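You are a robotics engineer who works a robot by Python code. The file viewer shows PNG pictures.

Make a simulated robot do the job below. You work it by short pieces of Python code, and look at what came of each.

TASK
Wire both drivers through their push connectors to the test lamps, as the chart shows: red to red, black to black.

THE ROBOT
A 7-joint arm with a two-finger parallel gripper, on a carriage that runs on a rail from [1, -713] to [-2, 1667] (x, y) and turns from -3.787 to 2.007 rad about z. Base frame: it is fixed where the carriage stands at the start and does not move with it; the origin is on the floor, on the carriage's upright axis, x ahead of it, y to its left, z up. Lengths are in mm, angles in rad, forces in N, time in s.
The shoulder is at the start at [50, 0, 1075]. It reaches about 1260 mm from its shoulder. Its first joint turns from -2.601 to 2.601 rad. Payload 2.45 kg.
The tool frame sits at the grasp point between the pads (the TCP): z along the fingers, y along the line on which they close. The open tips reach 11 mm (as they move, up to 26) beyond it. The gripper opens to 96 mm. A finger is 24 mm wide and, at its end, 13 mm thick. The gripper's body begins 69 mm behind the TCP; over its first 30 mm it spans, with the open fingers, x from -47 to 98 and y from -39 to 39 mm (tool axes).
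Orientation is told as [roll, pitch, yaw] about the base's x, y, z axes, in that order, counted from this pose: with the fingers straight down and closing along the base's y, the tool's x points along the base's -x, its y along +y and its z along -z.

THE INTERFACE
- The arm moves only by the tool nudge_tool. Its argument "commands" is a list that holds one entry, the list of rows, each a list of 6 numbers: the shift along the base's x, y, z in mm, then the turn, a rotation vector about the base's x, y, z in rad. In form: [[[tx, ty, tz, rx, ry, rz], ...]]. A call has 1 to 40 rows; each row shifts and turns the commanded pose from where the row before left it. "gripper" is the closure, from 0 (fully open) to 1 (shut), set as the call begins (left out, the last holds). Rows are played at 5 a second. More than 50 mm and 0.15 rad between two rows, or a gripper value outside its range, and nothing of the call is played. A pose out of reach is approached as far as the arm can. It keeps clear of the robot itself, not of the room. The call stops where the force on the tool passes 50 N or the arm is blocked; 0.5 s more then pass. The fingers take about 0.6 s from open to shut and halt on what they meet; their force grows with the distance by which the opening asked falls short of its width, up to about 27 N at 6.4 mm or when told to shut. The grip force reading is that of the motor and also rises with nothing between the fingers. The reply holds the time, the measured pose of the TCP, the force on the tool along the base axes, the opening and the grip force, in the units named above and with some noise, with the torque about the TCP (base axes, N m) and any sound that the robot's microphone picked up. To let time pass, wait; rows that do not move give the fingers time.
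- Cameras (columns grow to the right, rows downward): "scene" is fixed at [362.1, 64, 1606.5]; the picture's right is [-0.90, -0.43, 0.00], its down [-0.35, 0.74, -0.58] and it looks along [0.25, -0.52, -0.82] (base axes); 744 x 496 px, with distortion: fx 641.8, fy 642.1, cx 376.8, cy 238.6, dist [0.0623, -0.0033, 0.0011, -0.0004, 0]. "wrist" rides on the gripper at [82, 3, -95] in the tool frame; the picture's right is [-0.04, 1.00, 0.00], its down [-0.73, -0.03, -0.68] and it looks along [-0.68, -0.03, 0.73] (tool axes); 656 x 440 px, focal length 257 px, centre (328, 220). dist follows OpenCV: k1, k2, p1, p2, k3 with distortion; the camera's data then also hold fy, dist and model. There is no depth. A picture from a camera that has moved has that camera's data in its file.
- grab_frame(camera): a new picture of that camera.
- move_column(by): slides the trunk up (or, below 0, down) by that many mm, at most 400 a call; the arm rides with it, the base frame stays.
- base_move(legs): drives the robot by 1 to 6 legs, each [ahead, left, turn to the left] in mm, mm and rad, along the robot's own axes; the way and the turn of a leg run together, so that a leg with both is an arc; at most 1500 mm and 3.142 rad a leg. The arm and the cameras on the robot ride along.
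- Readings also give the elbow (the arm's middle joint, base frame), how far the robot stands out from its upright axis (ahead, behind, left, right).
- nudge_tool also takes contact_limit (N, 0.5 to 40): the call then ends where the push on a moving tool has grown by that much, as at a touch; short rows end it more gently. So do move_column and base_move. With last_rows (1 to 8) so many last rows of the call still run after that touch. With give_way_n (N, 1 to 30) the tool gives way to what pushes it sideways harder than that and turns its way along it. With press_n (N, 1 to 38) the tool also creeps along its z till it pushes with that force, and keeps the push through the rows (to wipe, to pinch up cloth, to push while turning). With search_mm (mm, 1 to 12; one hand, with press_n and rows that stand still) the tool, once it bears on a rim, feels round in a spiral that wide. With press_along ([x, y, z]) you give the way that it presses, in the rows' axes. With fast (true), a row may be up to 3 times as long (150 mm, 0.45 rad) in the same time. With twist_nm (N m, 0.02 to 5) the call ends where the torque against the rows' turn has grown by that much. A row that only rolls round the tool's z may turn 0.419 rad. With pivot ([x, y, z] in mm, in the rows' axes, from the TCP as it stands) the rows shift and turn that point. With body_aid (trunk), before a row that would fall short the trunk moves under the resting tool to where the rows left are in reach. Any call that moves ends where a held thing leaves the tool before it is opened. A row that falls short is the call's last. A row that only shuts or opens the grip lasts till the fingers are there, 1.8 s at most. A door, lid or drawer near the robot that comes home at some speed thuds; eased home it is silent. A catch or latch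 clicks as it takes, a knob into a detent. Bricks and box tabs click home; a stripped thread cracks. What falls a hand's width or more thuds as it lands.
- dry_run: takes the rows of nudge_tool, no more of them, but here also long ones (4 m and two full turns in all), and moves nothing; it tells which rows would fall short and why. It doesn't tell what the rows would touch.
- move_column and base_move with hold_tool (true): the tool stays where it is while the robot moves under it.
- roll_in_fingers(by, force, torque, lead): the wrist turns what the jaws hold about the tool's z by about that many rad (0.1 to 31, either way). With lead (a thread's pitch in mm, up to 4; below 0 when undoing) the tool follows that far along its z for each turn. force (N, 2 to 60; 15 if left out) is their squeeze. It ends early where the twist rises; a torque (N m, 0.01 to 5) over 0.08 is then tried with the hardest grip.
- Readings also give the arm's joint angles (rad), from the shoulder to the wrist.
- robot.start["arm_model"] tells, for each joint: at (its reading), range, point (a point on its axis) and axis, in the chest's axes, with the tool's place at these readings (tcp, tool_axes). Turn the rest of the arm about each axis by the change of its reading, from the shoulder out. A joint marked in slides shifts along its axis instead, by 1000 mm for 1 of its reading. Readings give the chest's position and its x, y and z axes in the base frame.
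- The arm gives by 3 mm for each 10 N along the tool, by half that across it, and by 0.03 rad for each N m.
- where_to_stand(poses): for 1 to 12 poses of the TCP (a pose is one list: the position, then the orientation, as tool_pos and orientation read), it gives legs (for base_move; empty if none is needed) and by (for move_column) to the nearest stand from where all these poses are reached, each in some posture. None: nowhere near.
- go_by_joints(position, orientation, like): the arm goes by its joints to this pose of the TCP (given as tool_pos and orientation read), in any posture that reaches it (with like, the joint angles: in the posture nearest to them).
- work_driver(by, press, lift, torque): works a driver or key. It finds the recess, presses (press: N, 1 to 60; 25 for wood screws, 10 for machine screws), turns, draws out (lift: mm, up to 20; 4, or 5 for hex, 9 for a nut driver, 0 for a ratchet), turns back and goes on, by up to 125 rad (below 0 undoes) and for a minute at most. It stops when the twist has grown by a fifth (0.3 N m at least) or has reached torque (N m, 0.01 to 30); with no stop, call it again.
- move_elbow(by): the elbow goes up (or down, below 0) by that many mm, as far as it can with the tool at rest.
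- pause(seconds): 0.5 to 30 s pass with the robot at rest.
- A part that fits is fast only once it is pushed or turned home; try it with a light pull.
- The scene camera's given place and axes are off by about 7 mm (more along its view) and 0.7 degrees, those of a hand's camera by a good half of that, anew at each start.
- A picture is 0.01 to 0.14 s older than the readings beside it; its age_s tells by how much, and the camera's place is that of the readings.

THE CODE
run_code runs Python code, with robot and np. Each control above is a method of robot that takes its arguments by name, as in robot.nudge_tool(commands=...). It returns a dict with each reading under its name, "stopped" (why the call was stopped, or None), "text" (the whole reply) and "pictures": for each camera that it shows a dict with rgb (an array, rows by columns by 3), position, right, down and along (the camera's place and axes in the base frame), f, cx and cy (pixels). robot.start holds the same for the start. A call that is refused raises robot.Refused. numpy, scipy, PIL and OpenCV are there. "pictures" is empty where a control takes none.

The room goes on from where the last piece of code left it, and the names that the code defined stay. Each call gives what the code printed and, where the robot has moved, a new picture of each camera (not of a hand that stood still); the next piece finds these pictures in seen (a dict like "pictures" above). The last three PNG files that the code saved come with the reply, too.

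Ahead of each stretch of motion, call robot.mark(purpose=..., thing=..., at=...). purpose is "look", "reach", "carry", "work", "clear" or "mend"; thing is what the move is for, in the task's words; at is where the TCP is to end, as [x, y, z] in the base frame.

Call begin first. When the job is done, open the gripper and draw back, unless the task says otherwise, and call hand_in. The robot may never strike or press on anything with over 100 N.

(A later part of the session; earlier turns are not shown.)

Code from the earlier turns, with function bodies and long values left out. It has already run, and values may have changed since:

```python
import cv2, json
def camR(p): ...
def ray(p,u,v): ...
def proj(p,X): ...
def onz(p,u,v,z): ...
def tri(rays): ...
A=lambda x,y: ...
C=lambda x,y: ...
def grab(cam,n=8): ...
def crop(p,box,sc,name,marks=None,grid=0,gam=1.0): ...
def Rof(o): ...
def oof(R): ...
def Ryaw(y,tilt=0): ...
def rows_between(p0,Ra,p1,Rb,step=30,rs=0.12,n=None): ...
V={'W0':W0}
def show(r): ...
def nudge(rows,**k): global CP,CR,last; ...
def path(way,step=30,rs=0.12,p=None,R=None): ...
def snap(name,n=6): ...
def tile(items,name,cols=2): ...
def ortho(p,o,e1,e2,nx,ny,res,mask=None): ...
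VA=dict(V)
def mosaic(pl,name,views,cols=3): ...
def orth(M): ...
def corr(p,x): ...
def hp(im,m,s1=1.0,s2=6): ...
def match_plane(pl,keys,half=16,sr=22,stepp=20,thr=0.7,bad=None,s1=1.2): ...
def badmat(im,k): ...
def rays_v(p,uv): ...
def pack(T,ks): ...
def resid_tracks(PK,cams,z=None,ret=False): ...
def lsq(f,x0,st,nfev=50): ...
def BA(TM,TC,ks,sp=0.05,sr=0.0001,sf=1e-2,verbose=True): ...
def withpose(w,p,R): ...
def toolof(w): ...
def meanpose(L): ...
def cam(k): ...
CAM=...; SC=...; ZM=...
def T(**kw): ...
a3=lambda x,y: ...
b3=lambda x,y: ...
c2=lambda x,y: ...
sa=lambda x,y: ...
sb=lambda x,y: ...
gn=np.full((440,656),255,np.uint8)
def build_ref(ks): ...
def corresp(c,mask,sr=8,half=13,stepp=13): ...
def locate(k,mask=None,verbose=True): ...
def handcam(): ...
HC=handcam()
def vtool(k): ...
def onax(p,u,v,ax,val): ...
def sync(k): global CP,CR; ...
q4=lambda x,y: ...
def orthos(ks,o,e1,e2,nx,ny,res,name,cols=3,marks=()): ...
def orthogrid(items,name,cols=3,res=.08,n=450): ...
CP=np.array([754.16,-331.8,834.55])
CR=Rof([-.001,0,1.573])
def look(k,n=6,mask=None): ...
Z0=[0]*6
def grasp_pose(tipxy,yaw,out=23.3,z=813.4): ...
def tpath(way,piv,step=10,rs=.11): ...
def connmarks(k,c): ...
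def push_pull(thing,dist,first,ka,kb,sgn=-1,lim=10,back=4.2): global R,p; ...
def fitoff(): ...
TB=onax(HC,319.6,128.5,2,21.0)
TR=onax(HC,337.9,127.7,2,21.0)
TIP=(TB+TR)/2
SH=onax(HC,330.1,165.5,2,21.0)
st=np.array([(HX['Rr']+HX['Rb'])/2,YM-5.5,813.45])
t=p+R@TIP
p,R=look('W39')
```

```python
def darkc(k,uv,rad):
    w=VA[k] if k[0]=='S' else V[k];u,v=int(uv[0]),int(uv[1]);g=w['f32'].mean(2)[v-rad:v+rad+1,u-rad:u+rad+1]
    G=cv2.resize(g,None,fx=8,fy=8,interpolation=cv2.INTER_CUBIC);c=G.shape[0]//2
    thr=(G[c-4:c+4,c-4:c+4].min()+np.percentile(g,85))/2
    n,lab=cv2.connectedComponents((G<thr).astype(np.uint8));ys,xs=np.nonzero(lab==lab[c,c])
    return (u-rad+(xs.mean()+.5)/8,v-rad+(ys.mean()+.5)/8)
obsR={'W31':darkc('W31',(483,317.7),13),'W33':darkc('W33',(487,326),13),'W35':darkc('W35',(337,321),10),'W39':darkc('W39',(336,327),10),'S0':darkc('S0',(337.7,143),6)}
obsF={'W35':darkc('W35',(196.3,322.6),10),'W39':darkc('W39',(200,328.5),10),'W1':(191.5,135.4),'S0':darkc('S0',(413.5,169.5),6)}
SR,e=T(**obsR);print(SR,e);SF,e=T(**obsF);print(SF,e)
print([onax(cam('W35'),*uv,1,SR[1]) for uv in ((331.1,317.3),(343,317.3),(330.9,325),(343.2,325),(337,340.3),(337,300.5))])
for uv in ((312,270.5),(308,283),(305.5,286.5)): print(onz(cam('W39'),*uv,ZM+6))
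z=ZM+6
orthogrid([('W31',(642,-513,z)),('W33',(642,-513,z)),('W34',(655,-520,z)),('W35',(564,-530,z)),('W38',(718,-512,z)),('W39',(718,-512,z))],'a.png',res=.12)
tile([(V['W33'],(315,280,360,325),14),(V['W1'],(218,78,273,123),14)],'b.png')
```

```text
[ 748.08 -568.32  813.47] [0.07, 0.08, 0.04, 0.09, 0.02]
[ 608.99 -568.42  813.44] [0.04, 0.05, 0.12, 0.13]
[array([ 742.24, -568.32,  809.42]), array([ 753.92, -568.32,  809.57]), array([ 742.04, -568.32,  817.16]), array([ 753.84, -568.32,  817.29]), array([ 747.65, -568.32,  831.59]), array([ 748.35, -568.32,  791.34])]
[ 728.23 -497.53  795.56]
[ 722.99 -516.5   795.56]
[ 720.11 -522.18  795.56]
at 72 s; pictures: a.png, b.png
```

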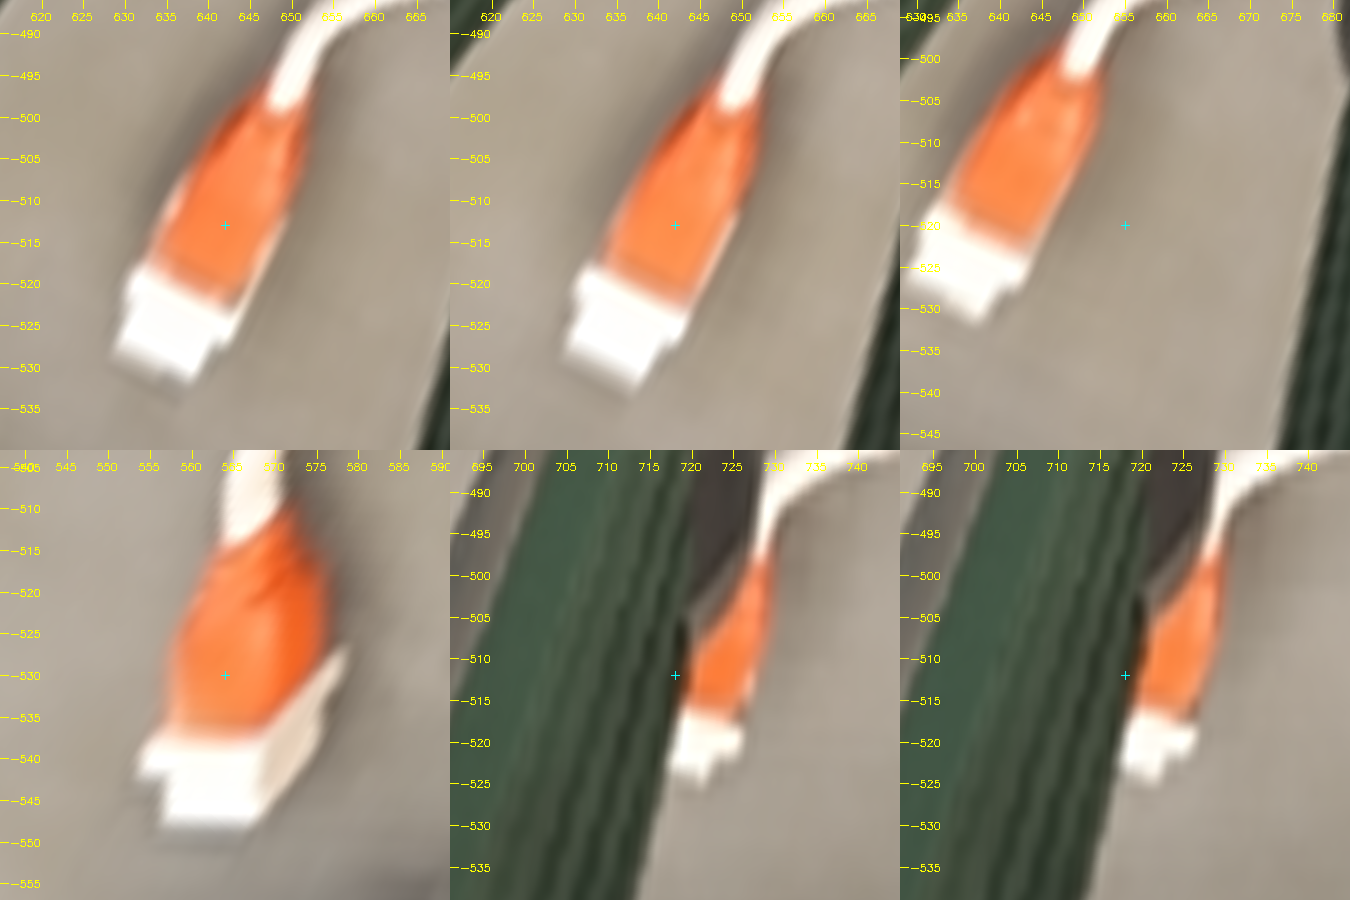

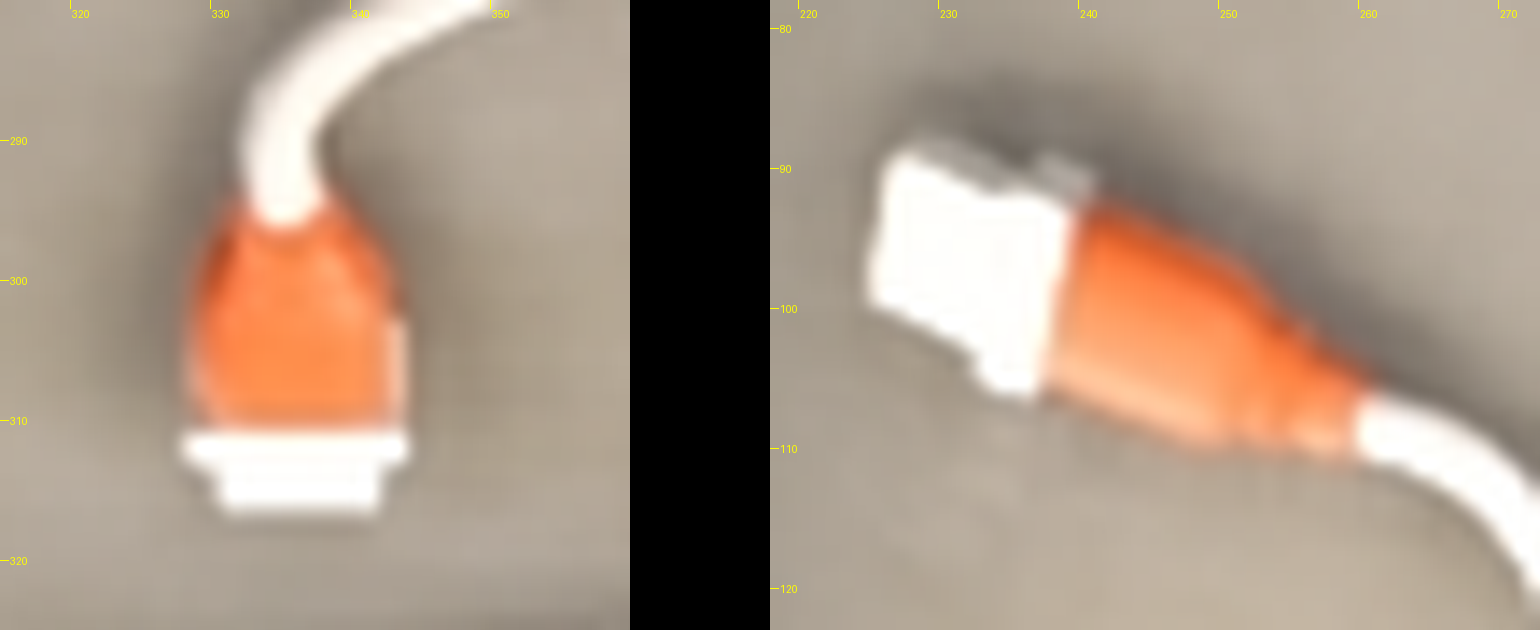

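```python
robot.mark(purpose='clear',thing="rear plug lead's wire ends",at=list(CP+[0,-2,14]))
nudge([[0,1.5,0,0,0,0],Z0,Z0,[0,-1,6,0,0,0],[0,-3,8,0,0,0]],gripper=0.74)
off=np.array([-3.2,1.5,-.8])
g,Rg=grasp_pose([717,-526],-1.88,out=-23.3,z=814.2)
robot.mark(purpose='reach',thing="rear plug",at=list(g))
nudge(path([(g-off+[6,25,32],Ryaw(-1.8),22),(g-off+[0,0,16],Rg,11)])+[Z0])
gw=gn.copy();cv2.fillPoly(gw,[np.array([(272,160),(388,156),(402,205),(425,215),(445,345),(222,345),(240,220),(262,208)])],0)
p,R=look('W40',mask=gw)
crop(V['W40'],(270,120,400,250),8,'a.png',grid=10)
orthogrid([('W40',(722,-510,ZM+5))],'b.png',cols=1,res=.07,n=800)
```

```text
t 73.1 pos [751.6, -400.6, 847.1] ori [-0.009, 0.001, -1.568] F [0.2, -0.4, 0.6] T [0.0, 0.02, -0.01] w 25.1 g 0.0 stop None
   > joints allow a turn about the tool's z of: [1.92, -4.014]
   cmd [ 749.63 -400.08  849.44] [0.0, 0.0, -1.5708]
t 75.0 pos [728.2, -504.7, 829.0] ori [-0.006, 0.001, -1.88] F [-0.2, 0.5, 0.2] T [0.03, 0.0, 0.0] w 25.1 g 0.1 stop None
   > joints allow a turn about the tool's z of: [1.745, -4.189]
   cmd [ 725.53 -504.74  831.  ] [0.0, 0.0, -1.88]
W40 n 78 5 res 0.38 corr [-6.02  0.11 -1.74] [ 0.28  0.64 -1.08] sd [0.08 0.08 0.03] [0.48 0.29 0.19]
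   vis [ 722.92 -501.97  830.64] [-0.0051, 0.0019, -1.8786] vis-cmd [-2.61  2.77 -0.36]
at 75 s; pictures: scene, wrist, a.png, b.png
```

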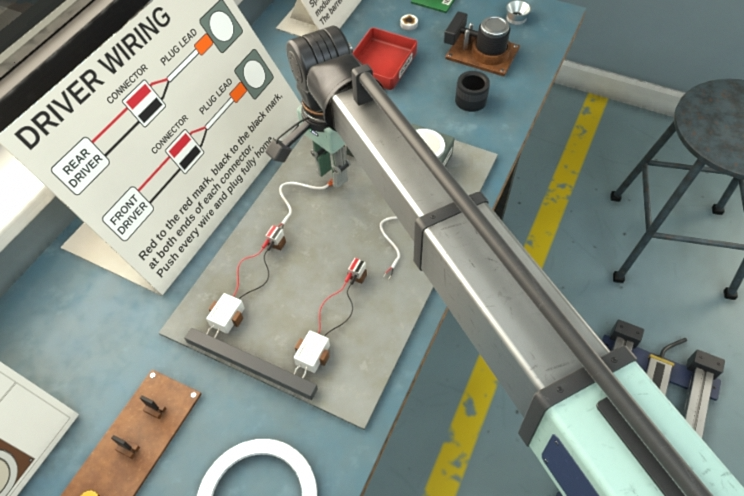

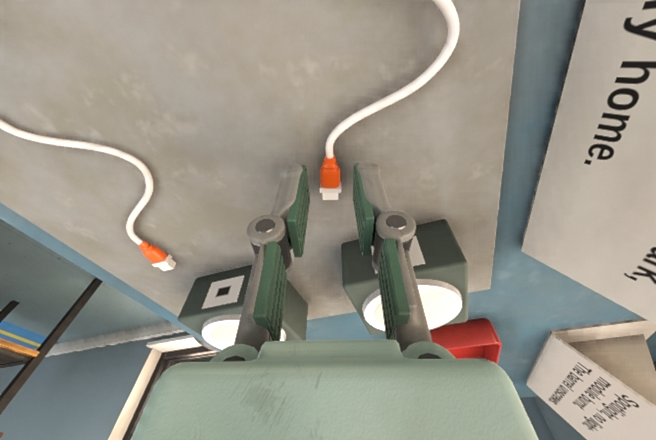

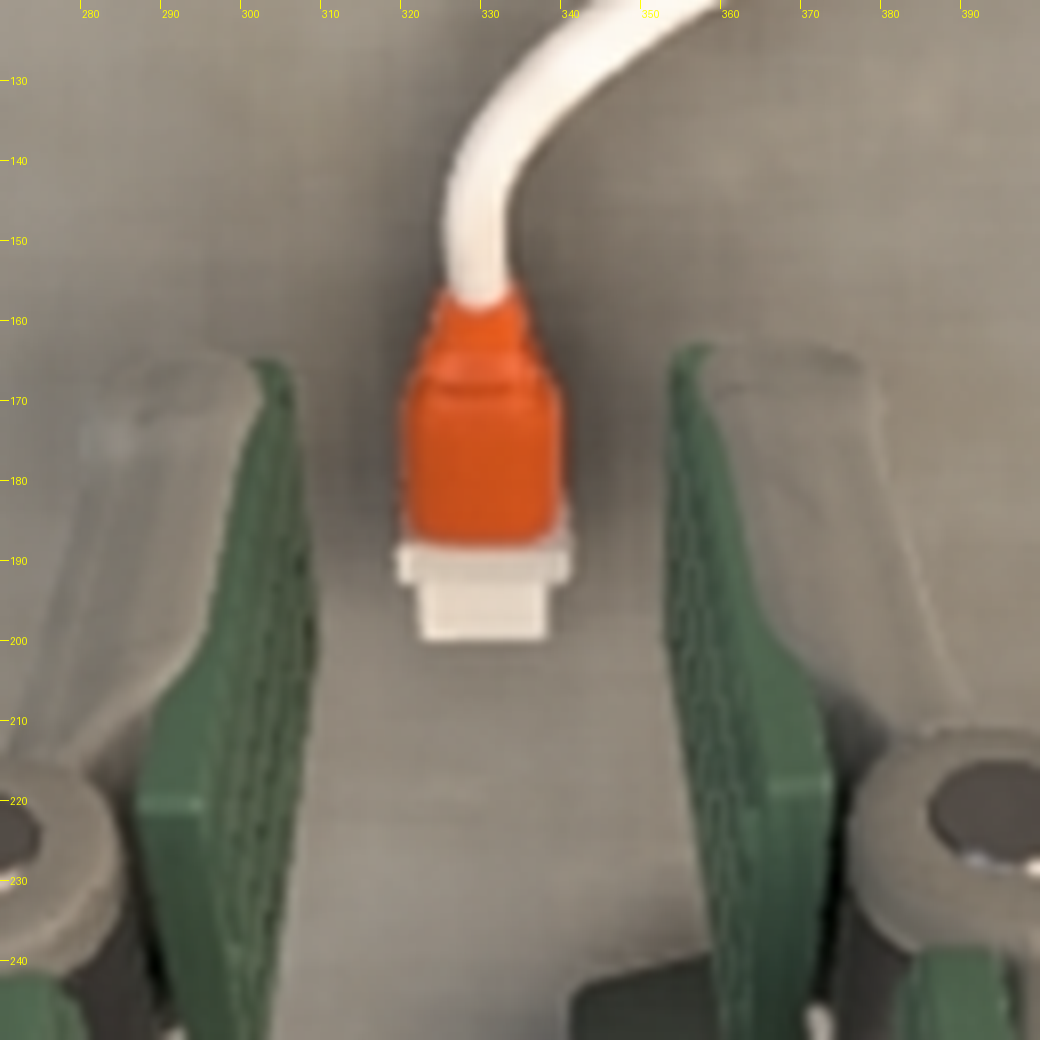

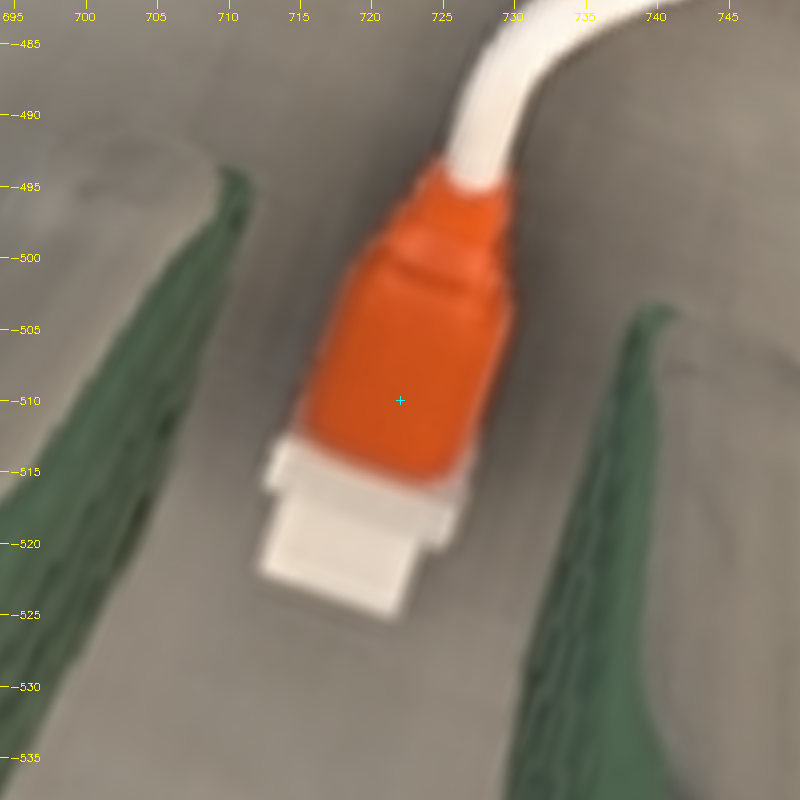

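```python
tile([(V['W40'],(135,235,185,280),14),(V['W35'],(120,262,170,307),14),(V['W1'],(218,78,268,123),14),(V['W39'],(125,268,175,313),14)],'a.png')
```

```text
at 75 s; pictures: a.png
```

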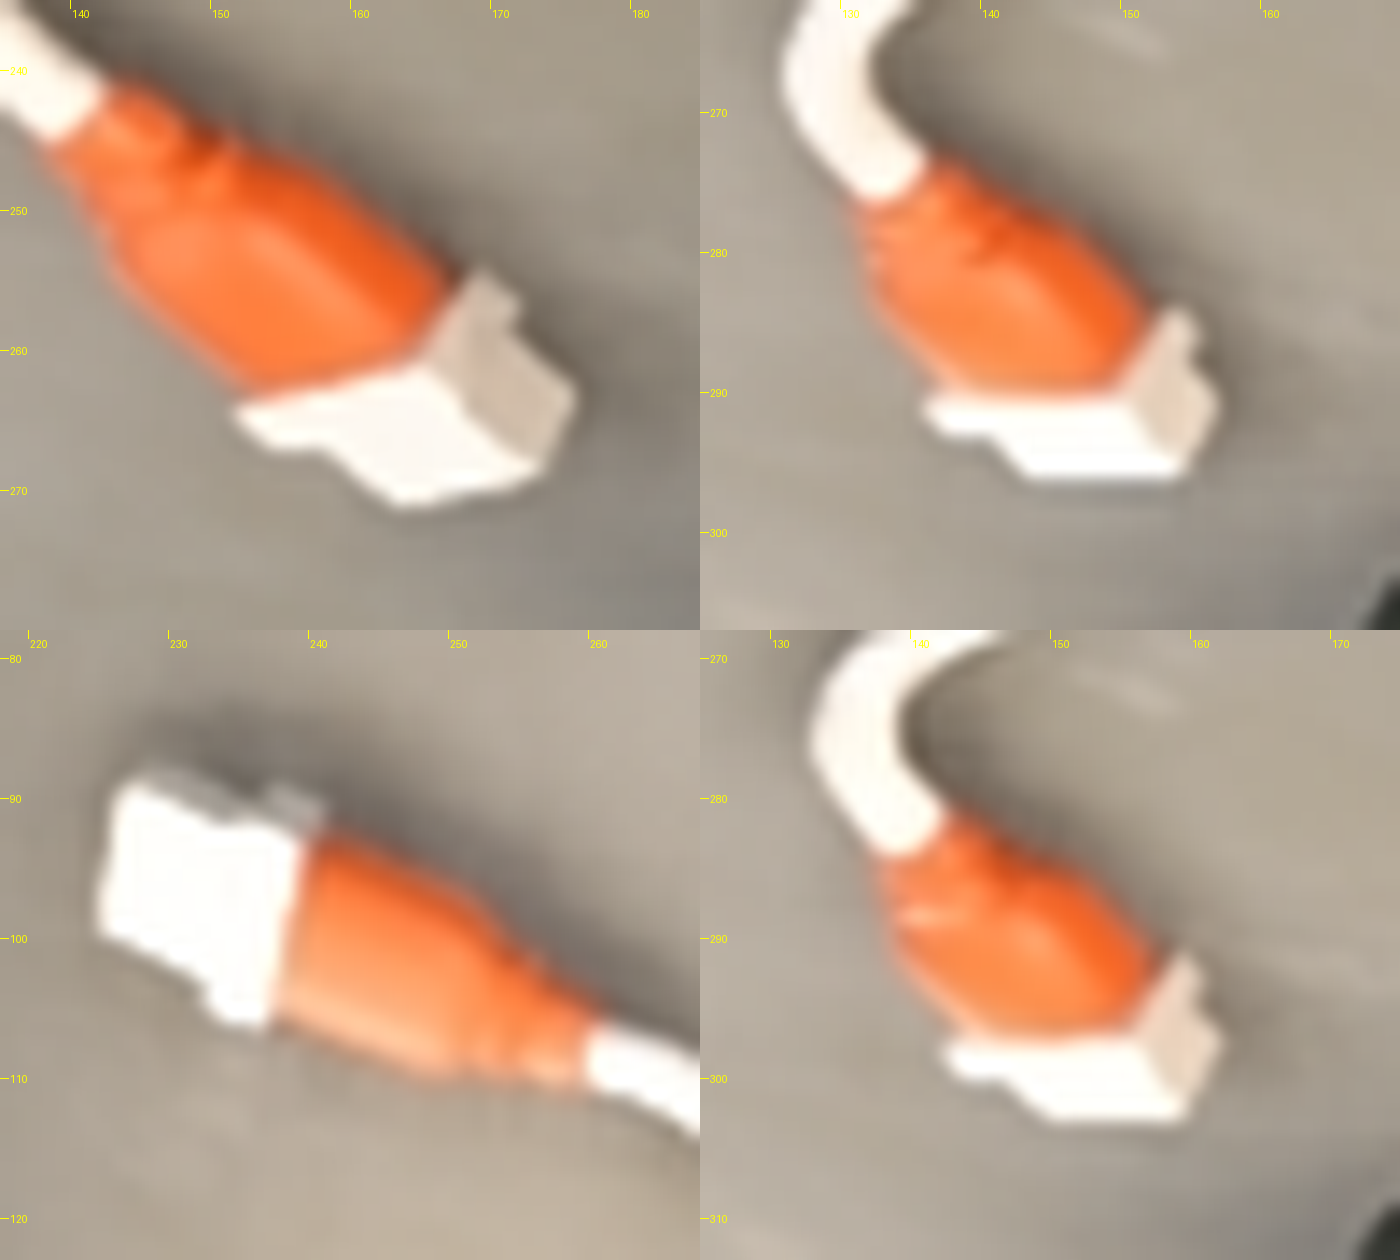

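```python
f40=lambda x,y:(135+x/14,235+y/14);f1=lambda x,y:(218+x/14,78+(y-630)/14)
P={}
for nm,a,b in (('nose-',(397,508),(120,788)),('nose+',(542,474),(98,932)),('col-',(228,408),(305,838)),('col+',(422,360),(266,1032)),('cable',(78,112),(595,1058))):
    P[nm],e=T(W40=f40(*a),W1=f1(*b));print(nm,P[nm],P[nm][2]-ZM,e)
print('nose bottom',onax(cam('W40'),*f40(580,395),0,P['nose+'][0]),'collar bottom',onax(cam('W40'),*f40(482,262),0,P['col+'][0]))
p,R=vtool('W40')
for nm,uv,h in (('noseL',(322.5,200.1),8),('noseR',(338.3,199.9),8),('colL',(319.7,192.7),9.8),('colR',(341.2,192.5),9.8),('colrear',(330.3,188),9.8),('cable',(329.7,156.3),5)):
    X=onz(cam('W40'),*uv,ZM+h);print(nm,X,R.T@(X-p))
```

```text
nose- [ 558.74 -546.38  796.87] 7.31058423799368 [0.39, 0.39]
nose+ [ 568.96 -546.73  796.45] 6.8935422609639545 [0.15, 0.15]
col- [ 557.08 -534.75  797.12] 7.558762135674215 [0.05, 0.05]
col+ [ 570.99 -535.07  796.97] 7.413521773288267 [0.03, 0.03]
cable [ 564.99 -513.98  793.95] 4.38733126749014 [0.11, 0.11]
nose bottom [ 568.96 -546.23  790.76] collar bottom [ 570.99 -535.15  789.61]
noseL [ 712.78 -519.77  797.56] [-20.1   -4.1   33.07]
noseR [ 722.29 -523.01  797.56] [-20.31   5.95  33.01]
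colL [ 713.76 -512.54  799.36] [-12.9   -5.37  31.29]
colR [ 726.19 -516.84  799.36] [-13.24   7.79  31.22]
colrear [ 721.05 -511.44  799.36] [-9.65  1.25 31.26]
cable [ 726.98 -493.9   794.56] [ 8.85  1.61 36.09]
at 75 s; pictures: none, as the robot has not moved
```

```python
d=R@np.array([1.2,-.45,0]);d[2]=813.7-p[2]
r=nudge([list(d*[.5,.5,.45])+[0,0,-.012],list(d*[.5,.5,.35])+[0,0,-.011],list(d*[0,0,.2])+[0]*3,Z0])
p,R=look('W41',mask=gw)
if abs(r['force'][2])<2.5 and p[2]<814.8:
    r=nudge([Z0]*4,gripper=1.0)
    p,R=look('W42')
    tile([(V['W41'],(295,150,365,235),10),(V['W42'],(295,150,365,235),10)],'a.png')
```

```text
t 75.9 pos [726.8, -504.2, 812.4] ori [-0.006, 0.001, -1.903] F [-0.7, 0.5, 0.0] T [0.01, 0.0, 0.02] w 25.1 g 0.1 stop None
   > joints allow a turn about the tool's z of: [1.745, -4.189]
   cmd [ 725.46 -503.46  814.06] [0.0, 0.0, -1.903]
W41 n 67 0 res 0.35 corr [-5.64 -0.03 -1.87] [0.03 1.31 0.96] sd [0.08 0.08 0.05] [0.55 0.39 0.25]
   vis [ 722.12 -501.37  813.83] [-0.004, 0.0009, -1.9027] vis-cmd [-3.34  2.09 -0.23]
t 77.3 pos [726.8, -504.2, 812.3] ori [-0.006, 0.001, -1.903] F [0.3, -0.2, -0.7] T [0.0, -0.04, 0.03] w 13.2 g 26.3 stop None
   > mean force: [-0.01, 0.11, -0.06]
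   > joints allow a turn about the tool's z of: [1.745, -4.189]
   cmd [ 725.46 -503.46  814.06] [0.0, 0.0, -1.903]
W42 n 72 0 res 0.41 corr [-5.49  0.13 -1.89] [0.82 0.88 0.92] sd [0.08 0.08 0.04] [0.52 0.37 0.23]
   vis [ 722.14 -501.38  813.78] [-0.0042, 0.0017, -1.903] vis-cmd [-3.32  2.09 -0.27]
at 77 s; pictures: scene, wrist, a.png
```

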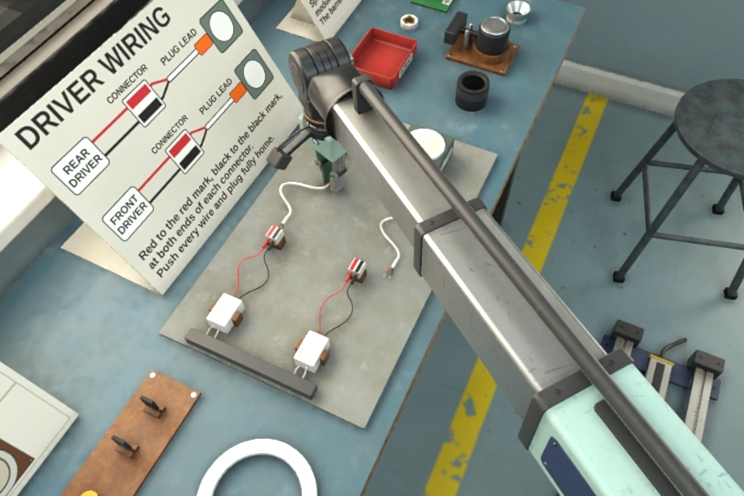

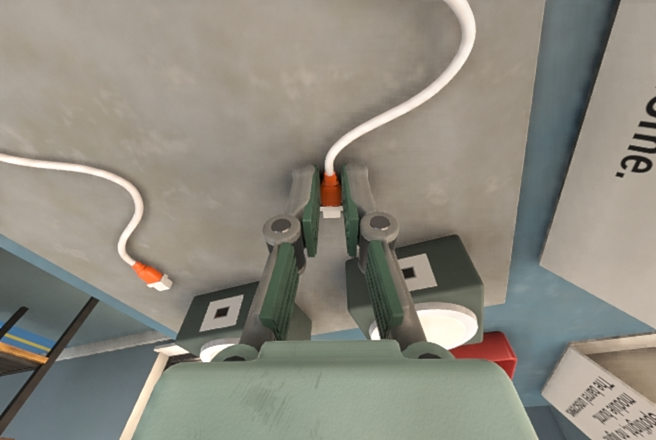

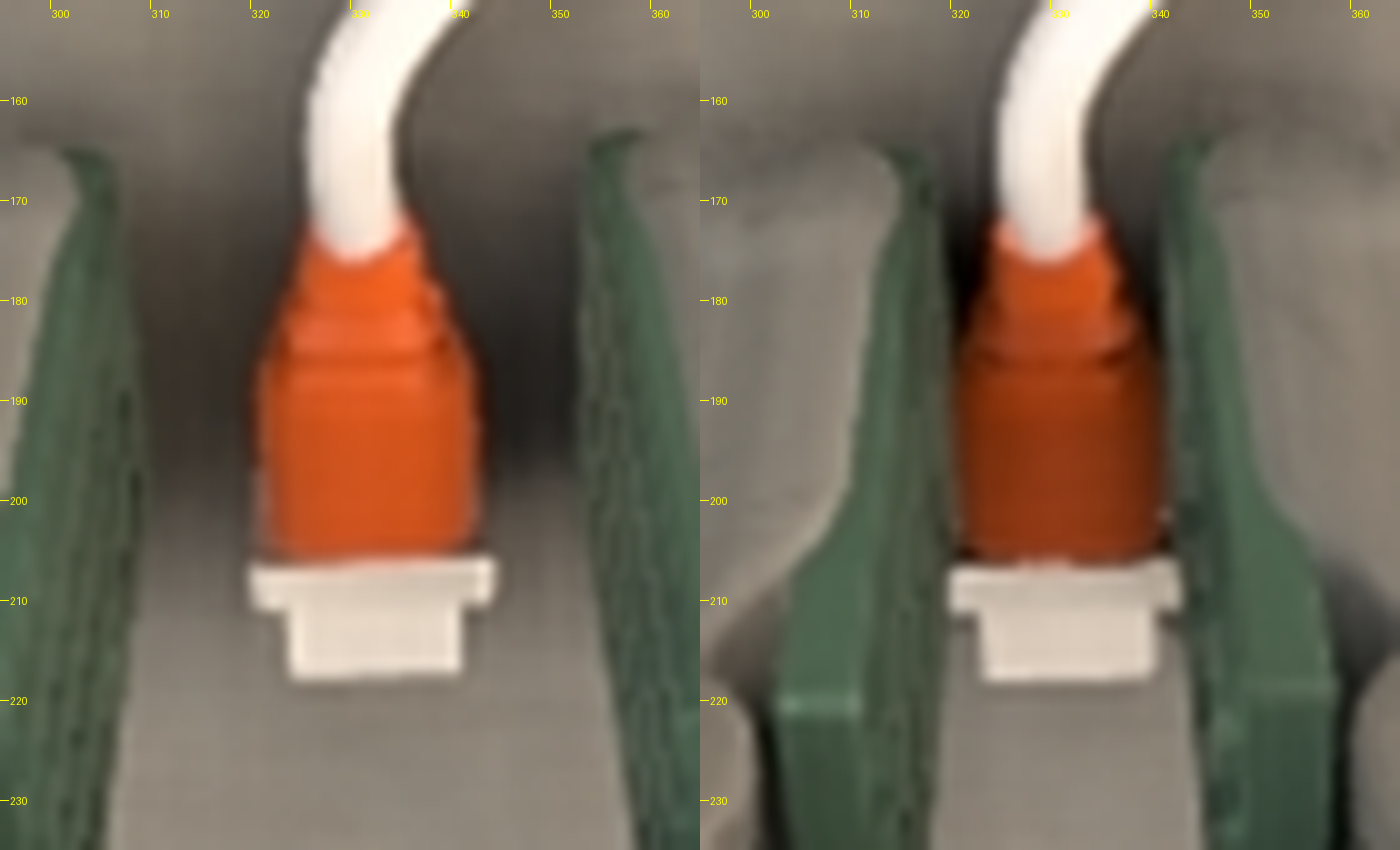

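```python
inh=lambda k,uv,h:vtool(k)[1].T@(onz(cam(k),*uv,ZM+h)-vtool(k)[0])
NL=inh('W42',(323.3,218.3),7);NR=inh('W42',(340.7,218.1),7);CE=inh('W42',(329.5,173.5),4)
TIP=(NL+NR)/2+[0,0,3];ang=np.arctan2(CE[1]-TIP[1],CE[0]-TIP[0]);print(NL,NR,CE,TIP,ang)
Rt=Ryaw(-np.pi/2+ang);print(Rt@(CE-TIP))
st=np.array([SR[0],SR[1]+5,813.45]);off=np.array([-3.4,2.3,-.5]);t0=CP+CR@TIP
robot.mark(purpose='carry',thing="rear plug",at=list(st-Rt@TIP))
r=nudge(tpath([(t0+[3,-3,12],Ryaw(-1.87),7),(st-off+[-4,11,0],Ryaw(-1.63),11),(st-off,Rt,6)],TIP)+[Z0])
p,R=look('W43');print('tip',p+R@TIP,'goal',st)
def sockmarks(k,S): return list(proj(cam(k),[S+[a*5.9,0,b*3.87] for a in (-1,1) for b in (-1,1)]))
crop(V['W43'],(290,165,375,255),12,'a.png',grid=10,marks=list(proj(HC,[NL,NR,CE]))+sockmarks('W43',SR))
```

```text
[-21.39  -3.4   17.2 ] [-21.61   6.93  17.16] [ 7.5   1.42 20.23] [-21.5    1.77  20.18] -0.011858686759249828
[ 0.   29.   -0.05]
t 79.4 pos [751.5, -544.9, 833.4] ori [-0.006, 0.002, -1.584] F [0.1, -0.5, 0.2] T [0.0, -0.01, 0.0] w 13.2 g 26.4 stop None
   > joints allow a turn about the tool's z of: [2.094, -3.84]
   cmd [ 749.97 -544.1   834.13] [0.0, 0.0, -1.5827]
W43 n 28 27 res 0.41 corr [-4.47 -1.63 -1.76] [ 1.42 -0.65 -0.25] sd [0.1  0.1  0.03] [0.67 0.42 0.19]
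   vis [ 747.19 -542.25  833.31] [-0.0061, 0.0033, -1.5847] vis-cmd [-2.78  1.85 -0.82]
tip [ 748.53 -563.71  813.05] goal [ 748.08 -563.32  813.45]
at 79 s; pictures: scene, wrist, a.png
```

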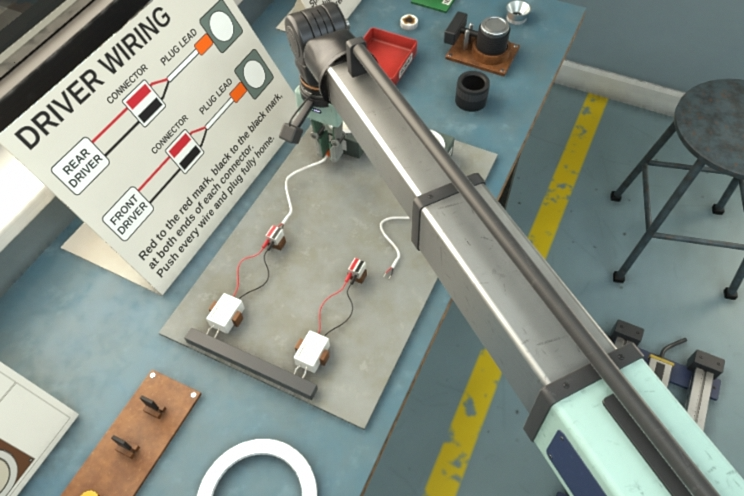

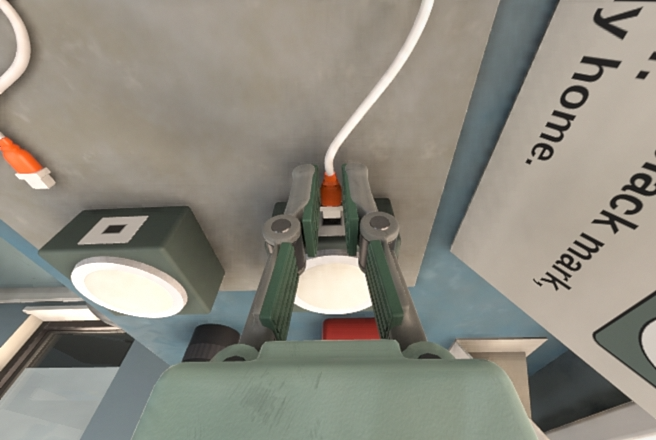

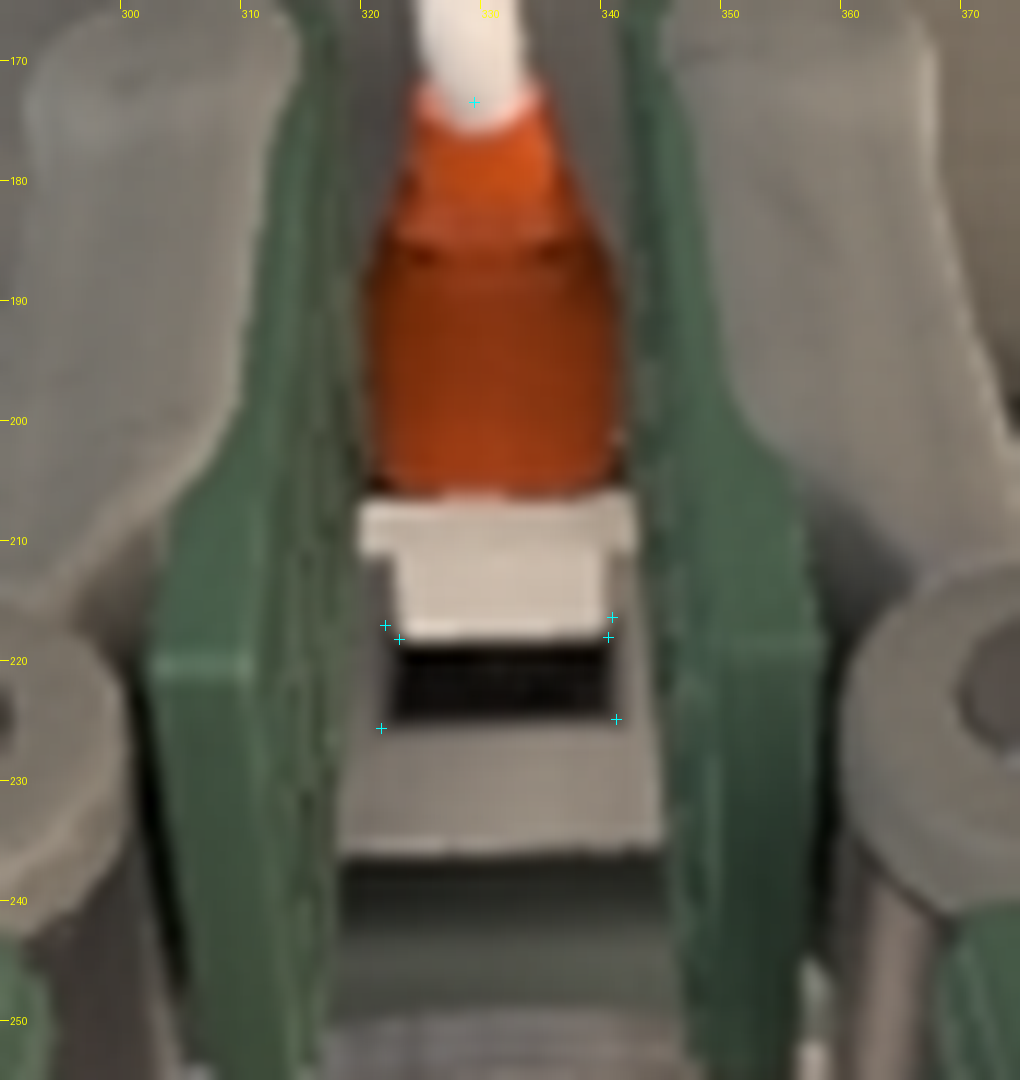

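```python
robot.mark(purpose='work',thing="rear plug",at=list(CP+[0,-12.5,0]))
r=nudge([[-.4,-1.8,.4,0,0,0]]+[[0,-1.6,0,0,0,0]]*9,contact_limit=14)
p,R=look('W44');print('tip',p+R@TIP)
crop(V['W44'],(290,165,375,255),12,'a.png',grid=10,marks=list(proj(HC,[NL,NR,CE]))+sockmarks('W44',SR))
```

```text
t 81.9 pos [751.2, -556.0, 833.3] ori [-0.005, 0.015, -1.583] F [0.5, 10.8, -1.9] T [0.25, 0.01, 0.0] w 13.2 g 26.7 stop None
   > joints allow a turn about the tool's z of: [2.094, -3.84]
   > heard: snap
   cmd [ 749.57 -560.3   834.53] [0.0, 0.0, -1.5827]
W44 n 19 23 res 0.43 corr [-4.58 -0.67 -1.74] [ 0.78  1.22 -0.43] sd [0.12 0.12 0.04] [0.8  0.51 0.26]
   vis [ 746.71 -553.69  834.02] [-0.0044, 0.0152, -1.5817] vis-cmd [-2.85  6.61 -0.51]
tip [ 748.16 -574.9   813.51]
at 82 s; pictures: scene, wrist, a.png
```

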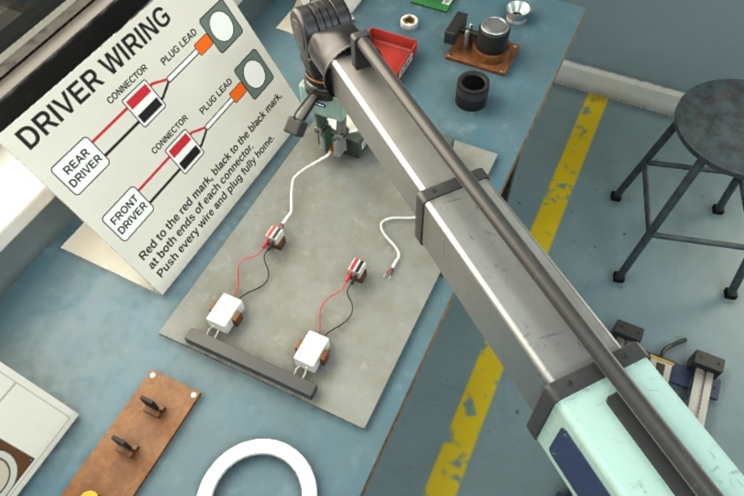

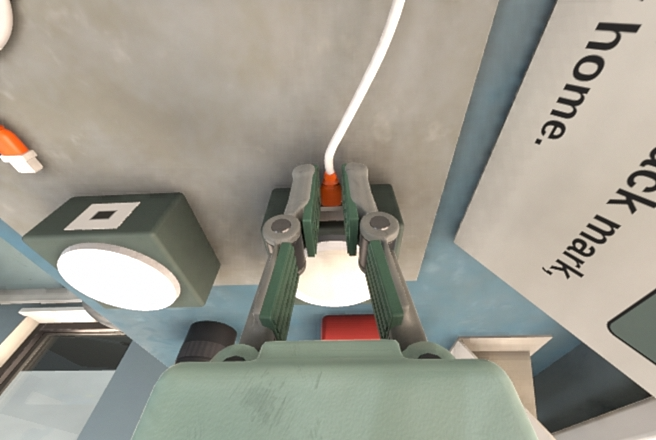

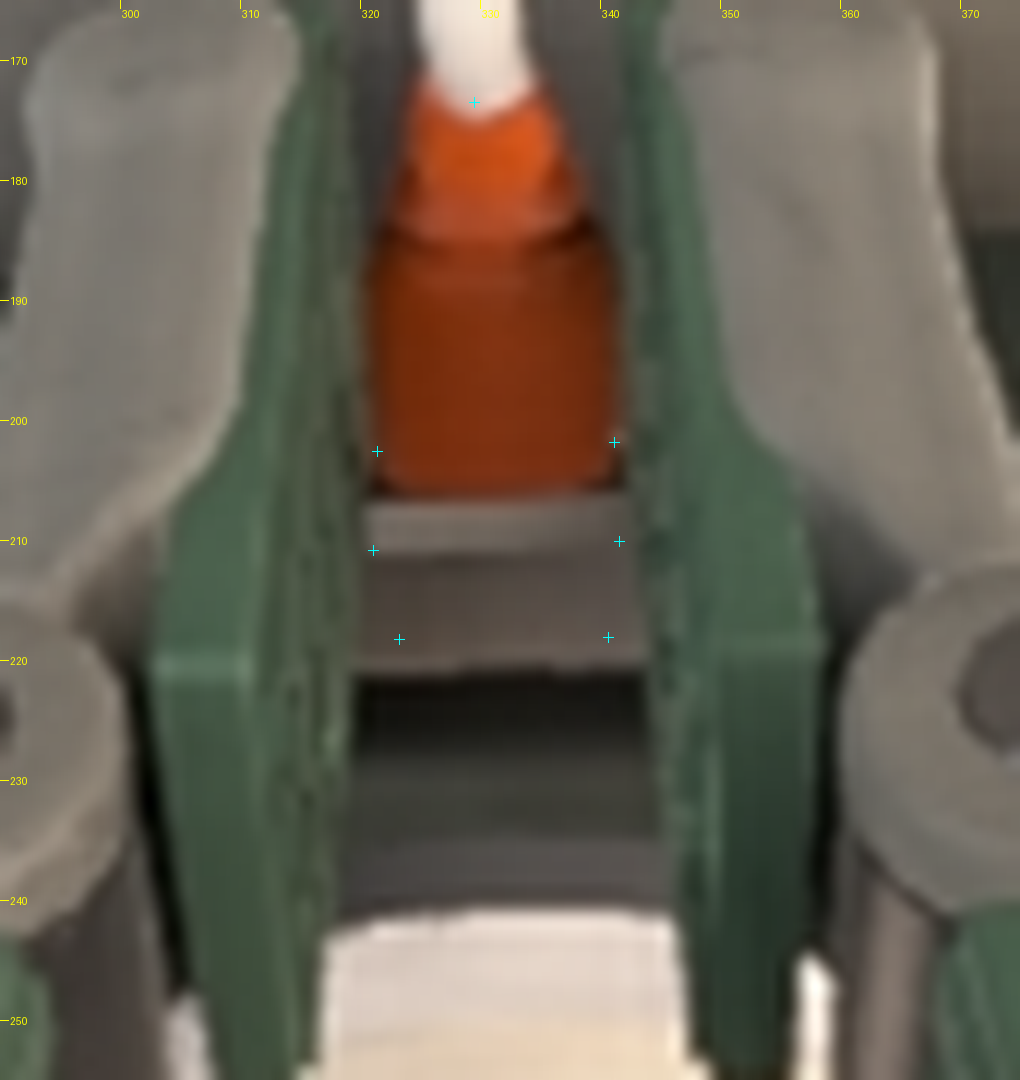

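```python
r=nudge([[0,2.2,0,0,0,0]]*2+[[0,1.15,0,0,0,0]]*2+[Z0]*2)
p,R=look('W45');print('tip',p+R@TIP)
tile([(V['W44'],(295,165,365,250),9),(V['W45'],(295,165,365,250),9)],'a.png')
```

```text
t 83.1 pos [751.2, -555.9, 832.9] ori [-0.002, -0.003, -1.586] F [1.9, -3.7, 0.4] T [-0.06, -0.05, 0.09] w 13.2 g 26.6 stop None
   > mean force: [1.82, -3.16, 0.18]
   > joints allow a turn about the tool's z of: [2.094, -3.84]
   cmd [ 749.57 -553.6   834.53] [0.0, 0.0, -1.5827]
W45 n 20 22 res 0.44 corr [-4.9  -0.74 -1.54] [ 1.29  1.03 -1.11] sd [0.11 0.12 0.04] [0.8  0.5  0.25]
   vis [ 746.73 -553.68  833.63] [-0.0023, -0.0011, -1.5832] vis-cmd [-2.84 -0.07 -0.9 ]
tip [ 748.18 -575.22  813.47]
at 83 s; pictures: scene, wrist, a.png
```

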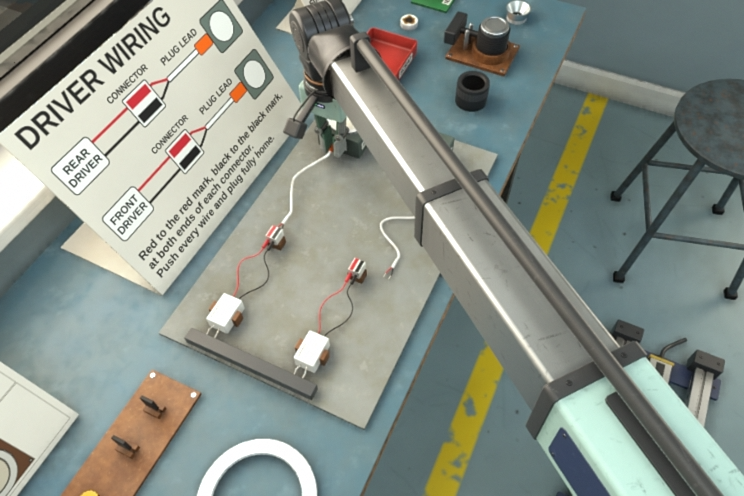

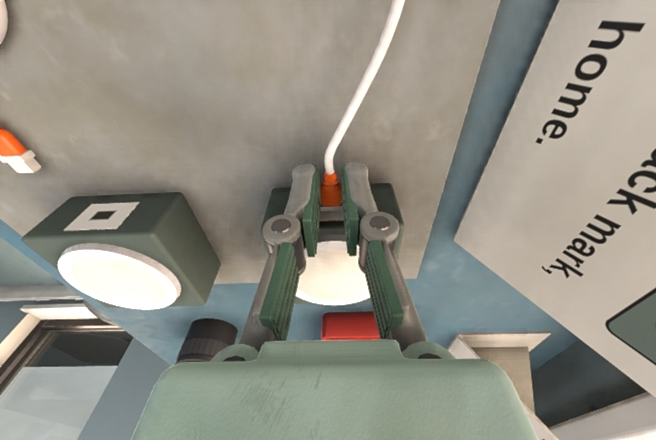

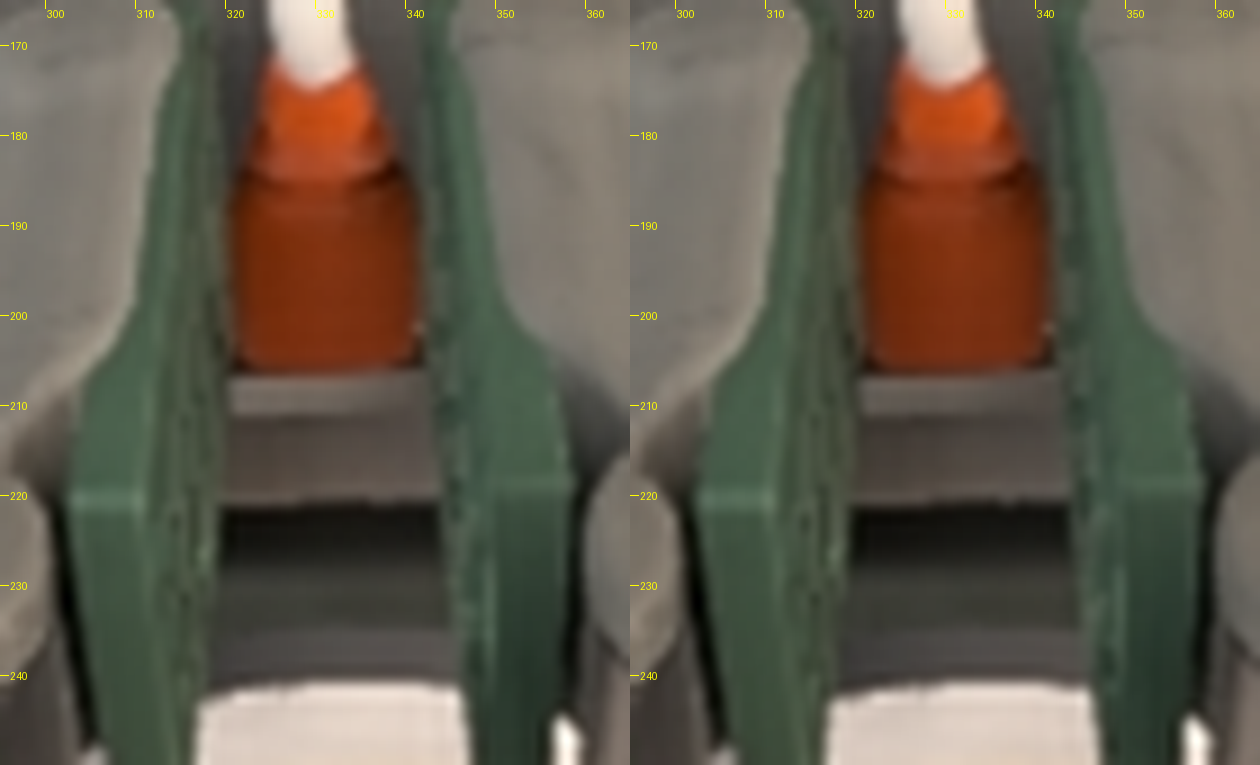

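```python
robot.mark(purpose='clear',thing="rear plug",at=list(CP+[0,3,15]))
nudge([[0,-1.4,0,0,0,0],Z0,Z0,[0,1.5,6,0,0,0],[0,3,9,0,0,0]],gripper=0.76)
txy=[568.2,-375.05];g,Rg=grasp_pose(txy,-1.594,out=31.3);off=np.array([-2.3,1.4,-1.0])
robot.mark(purpose='reach',thing="front plug lead's wire ends",at=list(g))
nudge(path([(CP+[-15,15,4],CR,22),(g-off+[22,-18,30],Rg,30),(g-off+[3,-2,17],Rg,15),(g-off+[0,0,7],Rg,6)])+[Z0],gripper=0.85)
p,R=look('W46');th=R.T@(np.r_[txy,ZM+2.7]-p);print('tip in hand',th)
crop(V['W46'],(270,40,490,240),5,'a.png',grid=10,marks=list(proj(cam('W46'),[[563.9,-375,ZM+2.7],[572.5,-375,ZM+2.7],[567.4,-409.6,ZM+2.7]]))+connmarks('W46','F'))
```

```text
t 84.7 pos [751.2, -552.2, 847.9] ori [-0.002, -0.005, -1.586] F [-0.2, 0.3, -0.4] T [-0.01, 0.01, 0.02] w 23.1 g 0.1 stop None
   > joints allow a turn about the tool's z of: [2.094, -3.84]
   cmd [ 749.57 -550.5   849.53] [0.0, 0.0, -1.5827]
t 87.6 pos [568.6, -408.9, 819.4] ori [-0.004, 0.005, -1.593] F [0.2, -0.4, -0.1] T [-0.03, 0.02, 0.03] w 14.0 g 0.0 stop None
   > joints allow a turn about the tool's z of: [2.094, -3.84]
   cmd [ 567.92 -407.7   821.4 ] [0.0, 0.0, -1.594]
W46 n 91 0 res 0.44 corr [-3.37  0.13 -2.05] [-0.54  0.41 -0.42] sd [0.09 0.09 0.07] [0.57 0.45 0.36]
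   vis [ 565.83 -407.15  821.46] [-0.0048, 0.0041, -1.5921] vis-cmd [-2.09  0.55  0.06]
tip in hand [32.02  1.83 29.32]
at 88 s; pictures: scene, wrist, a.png
```

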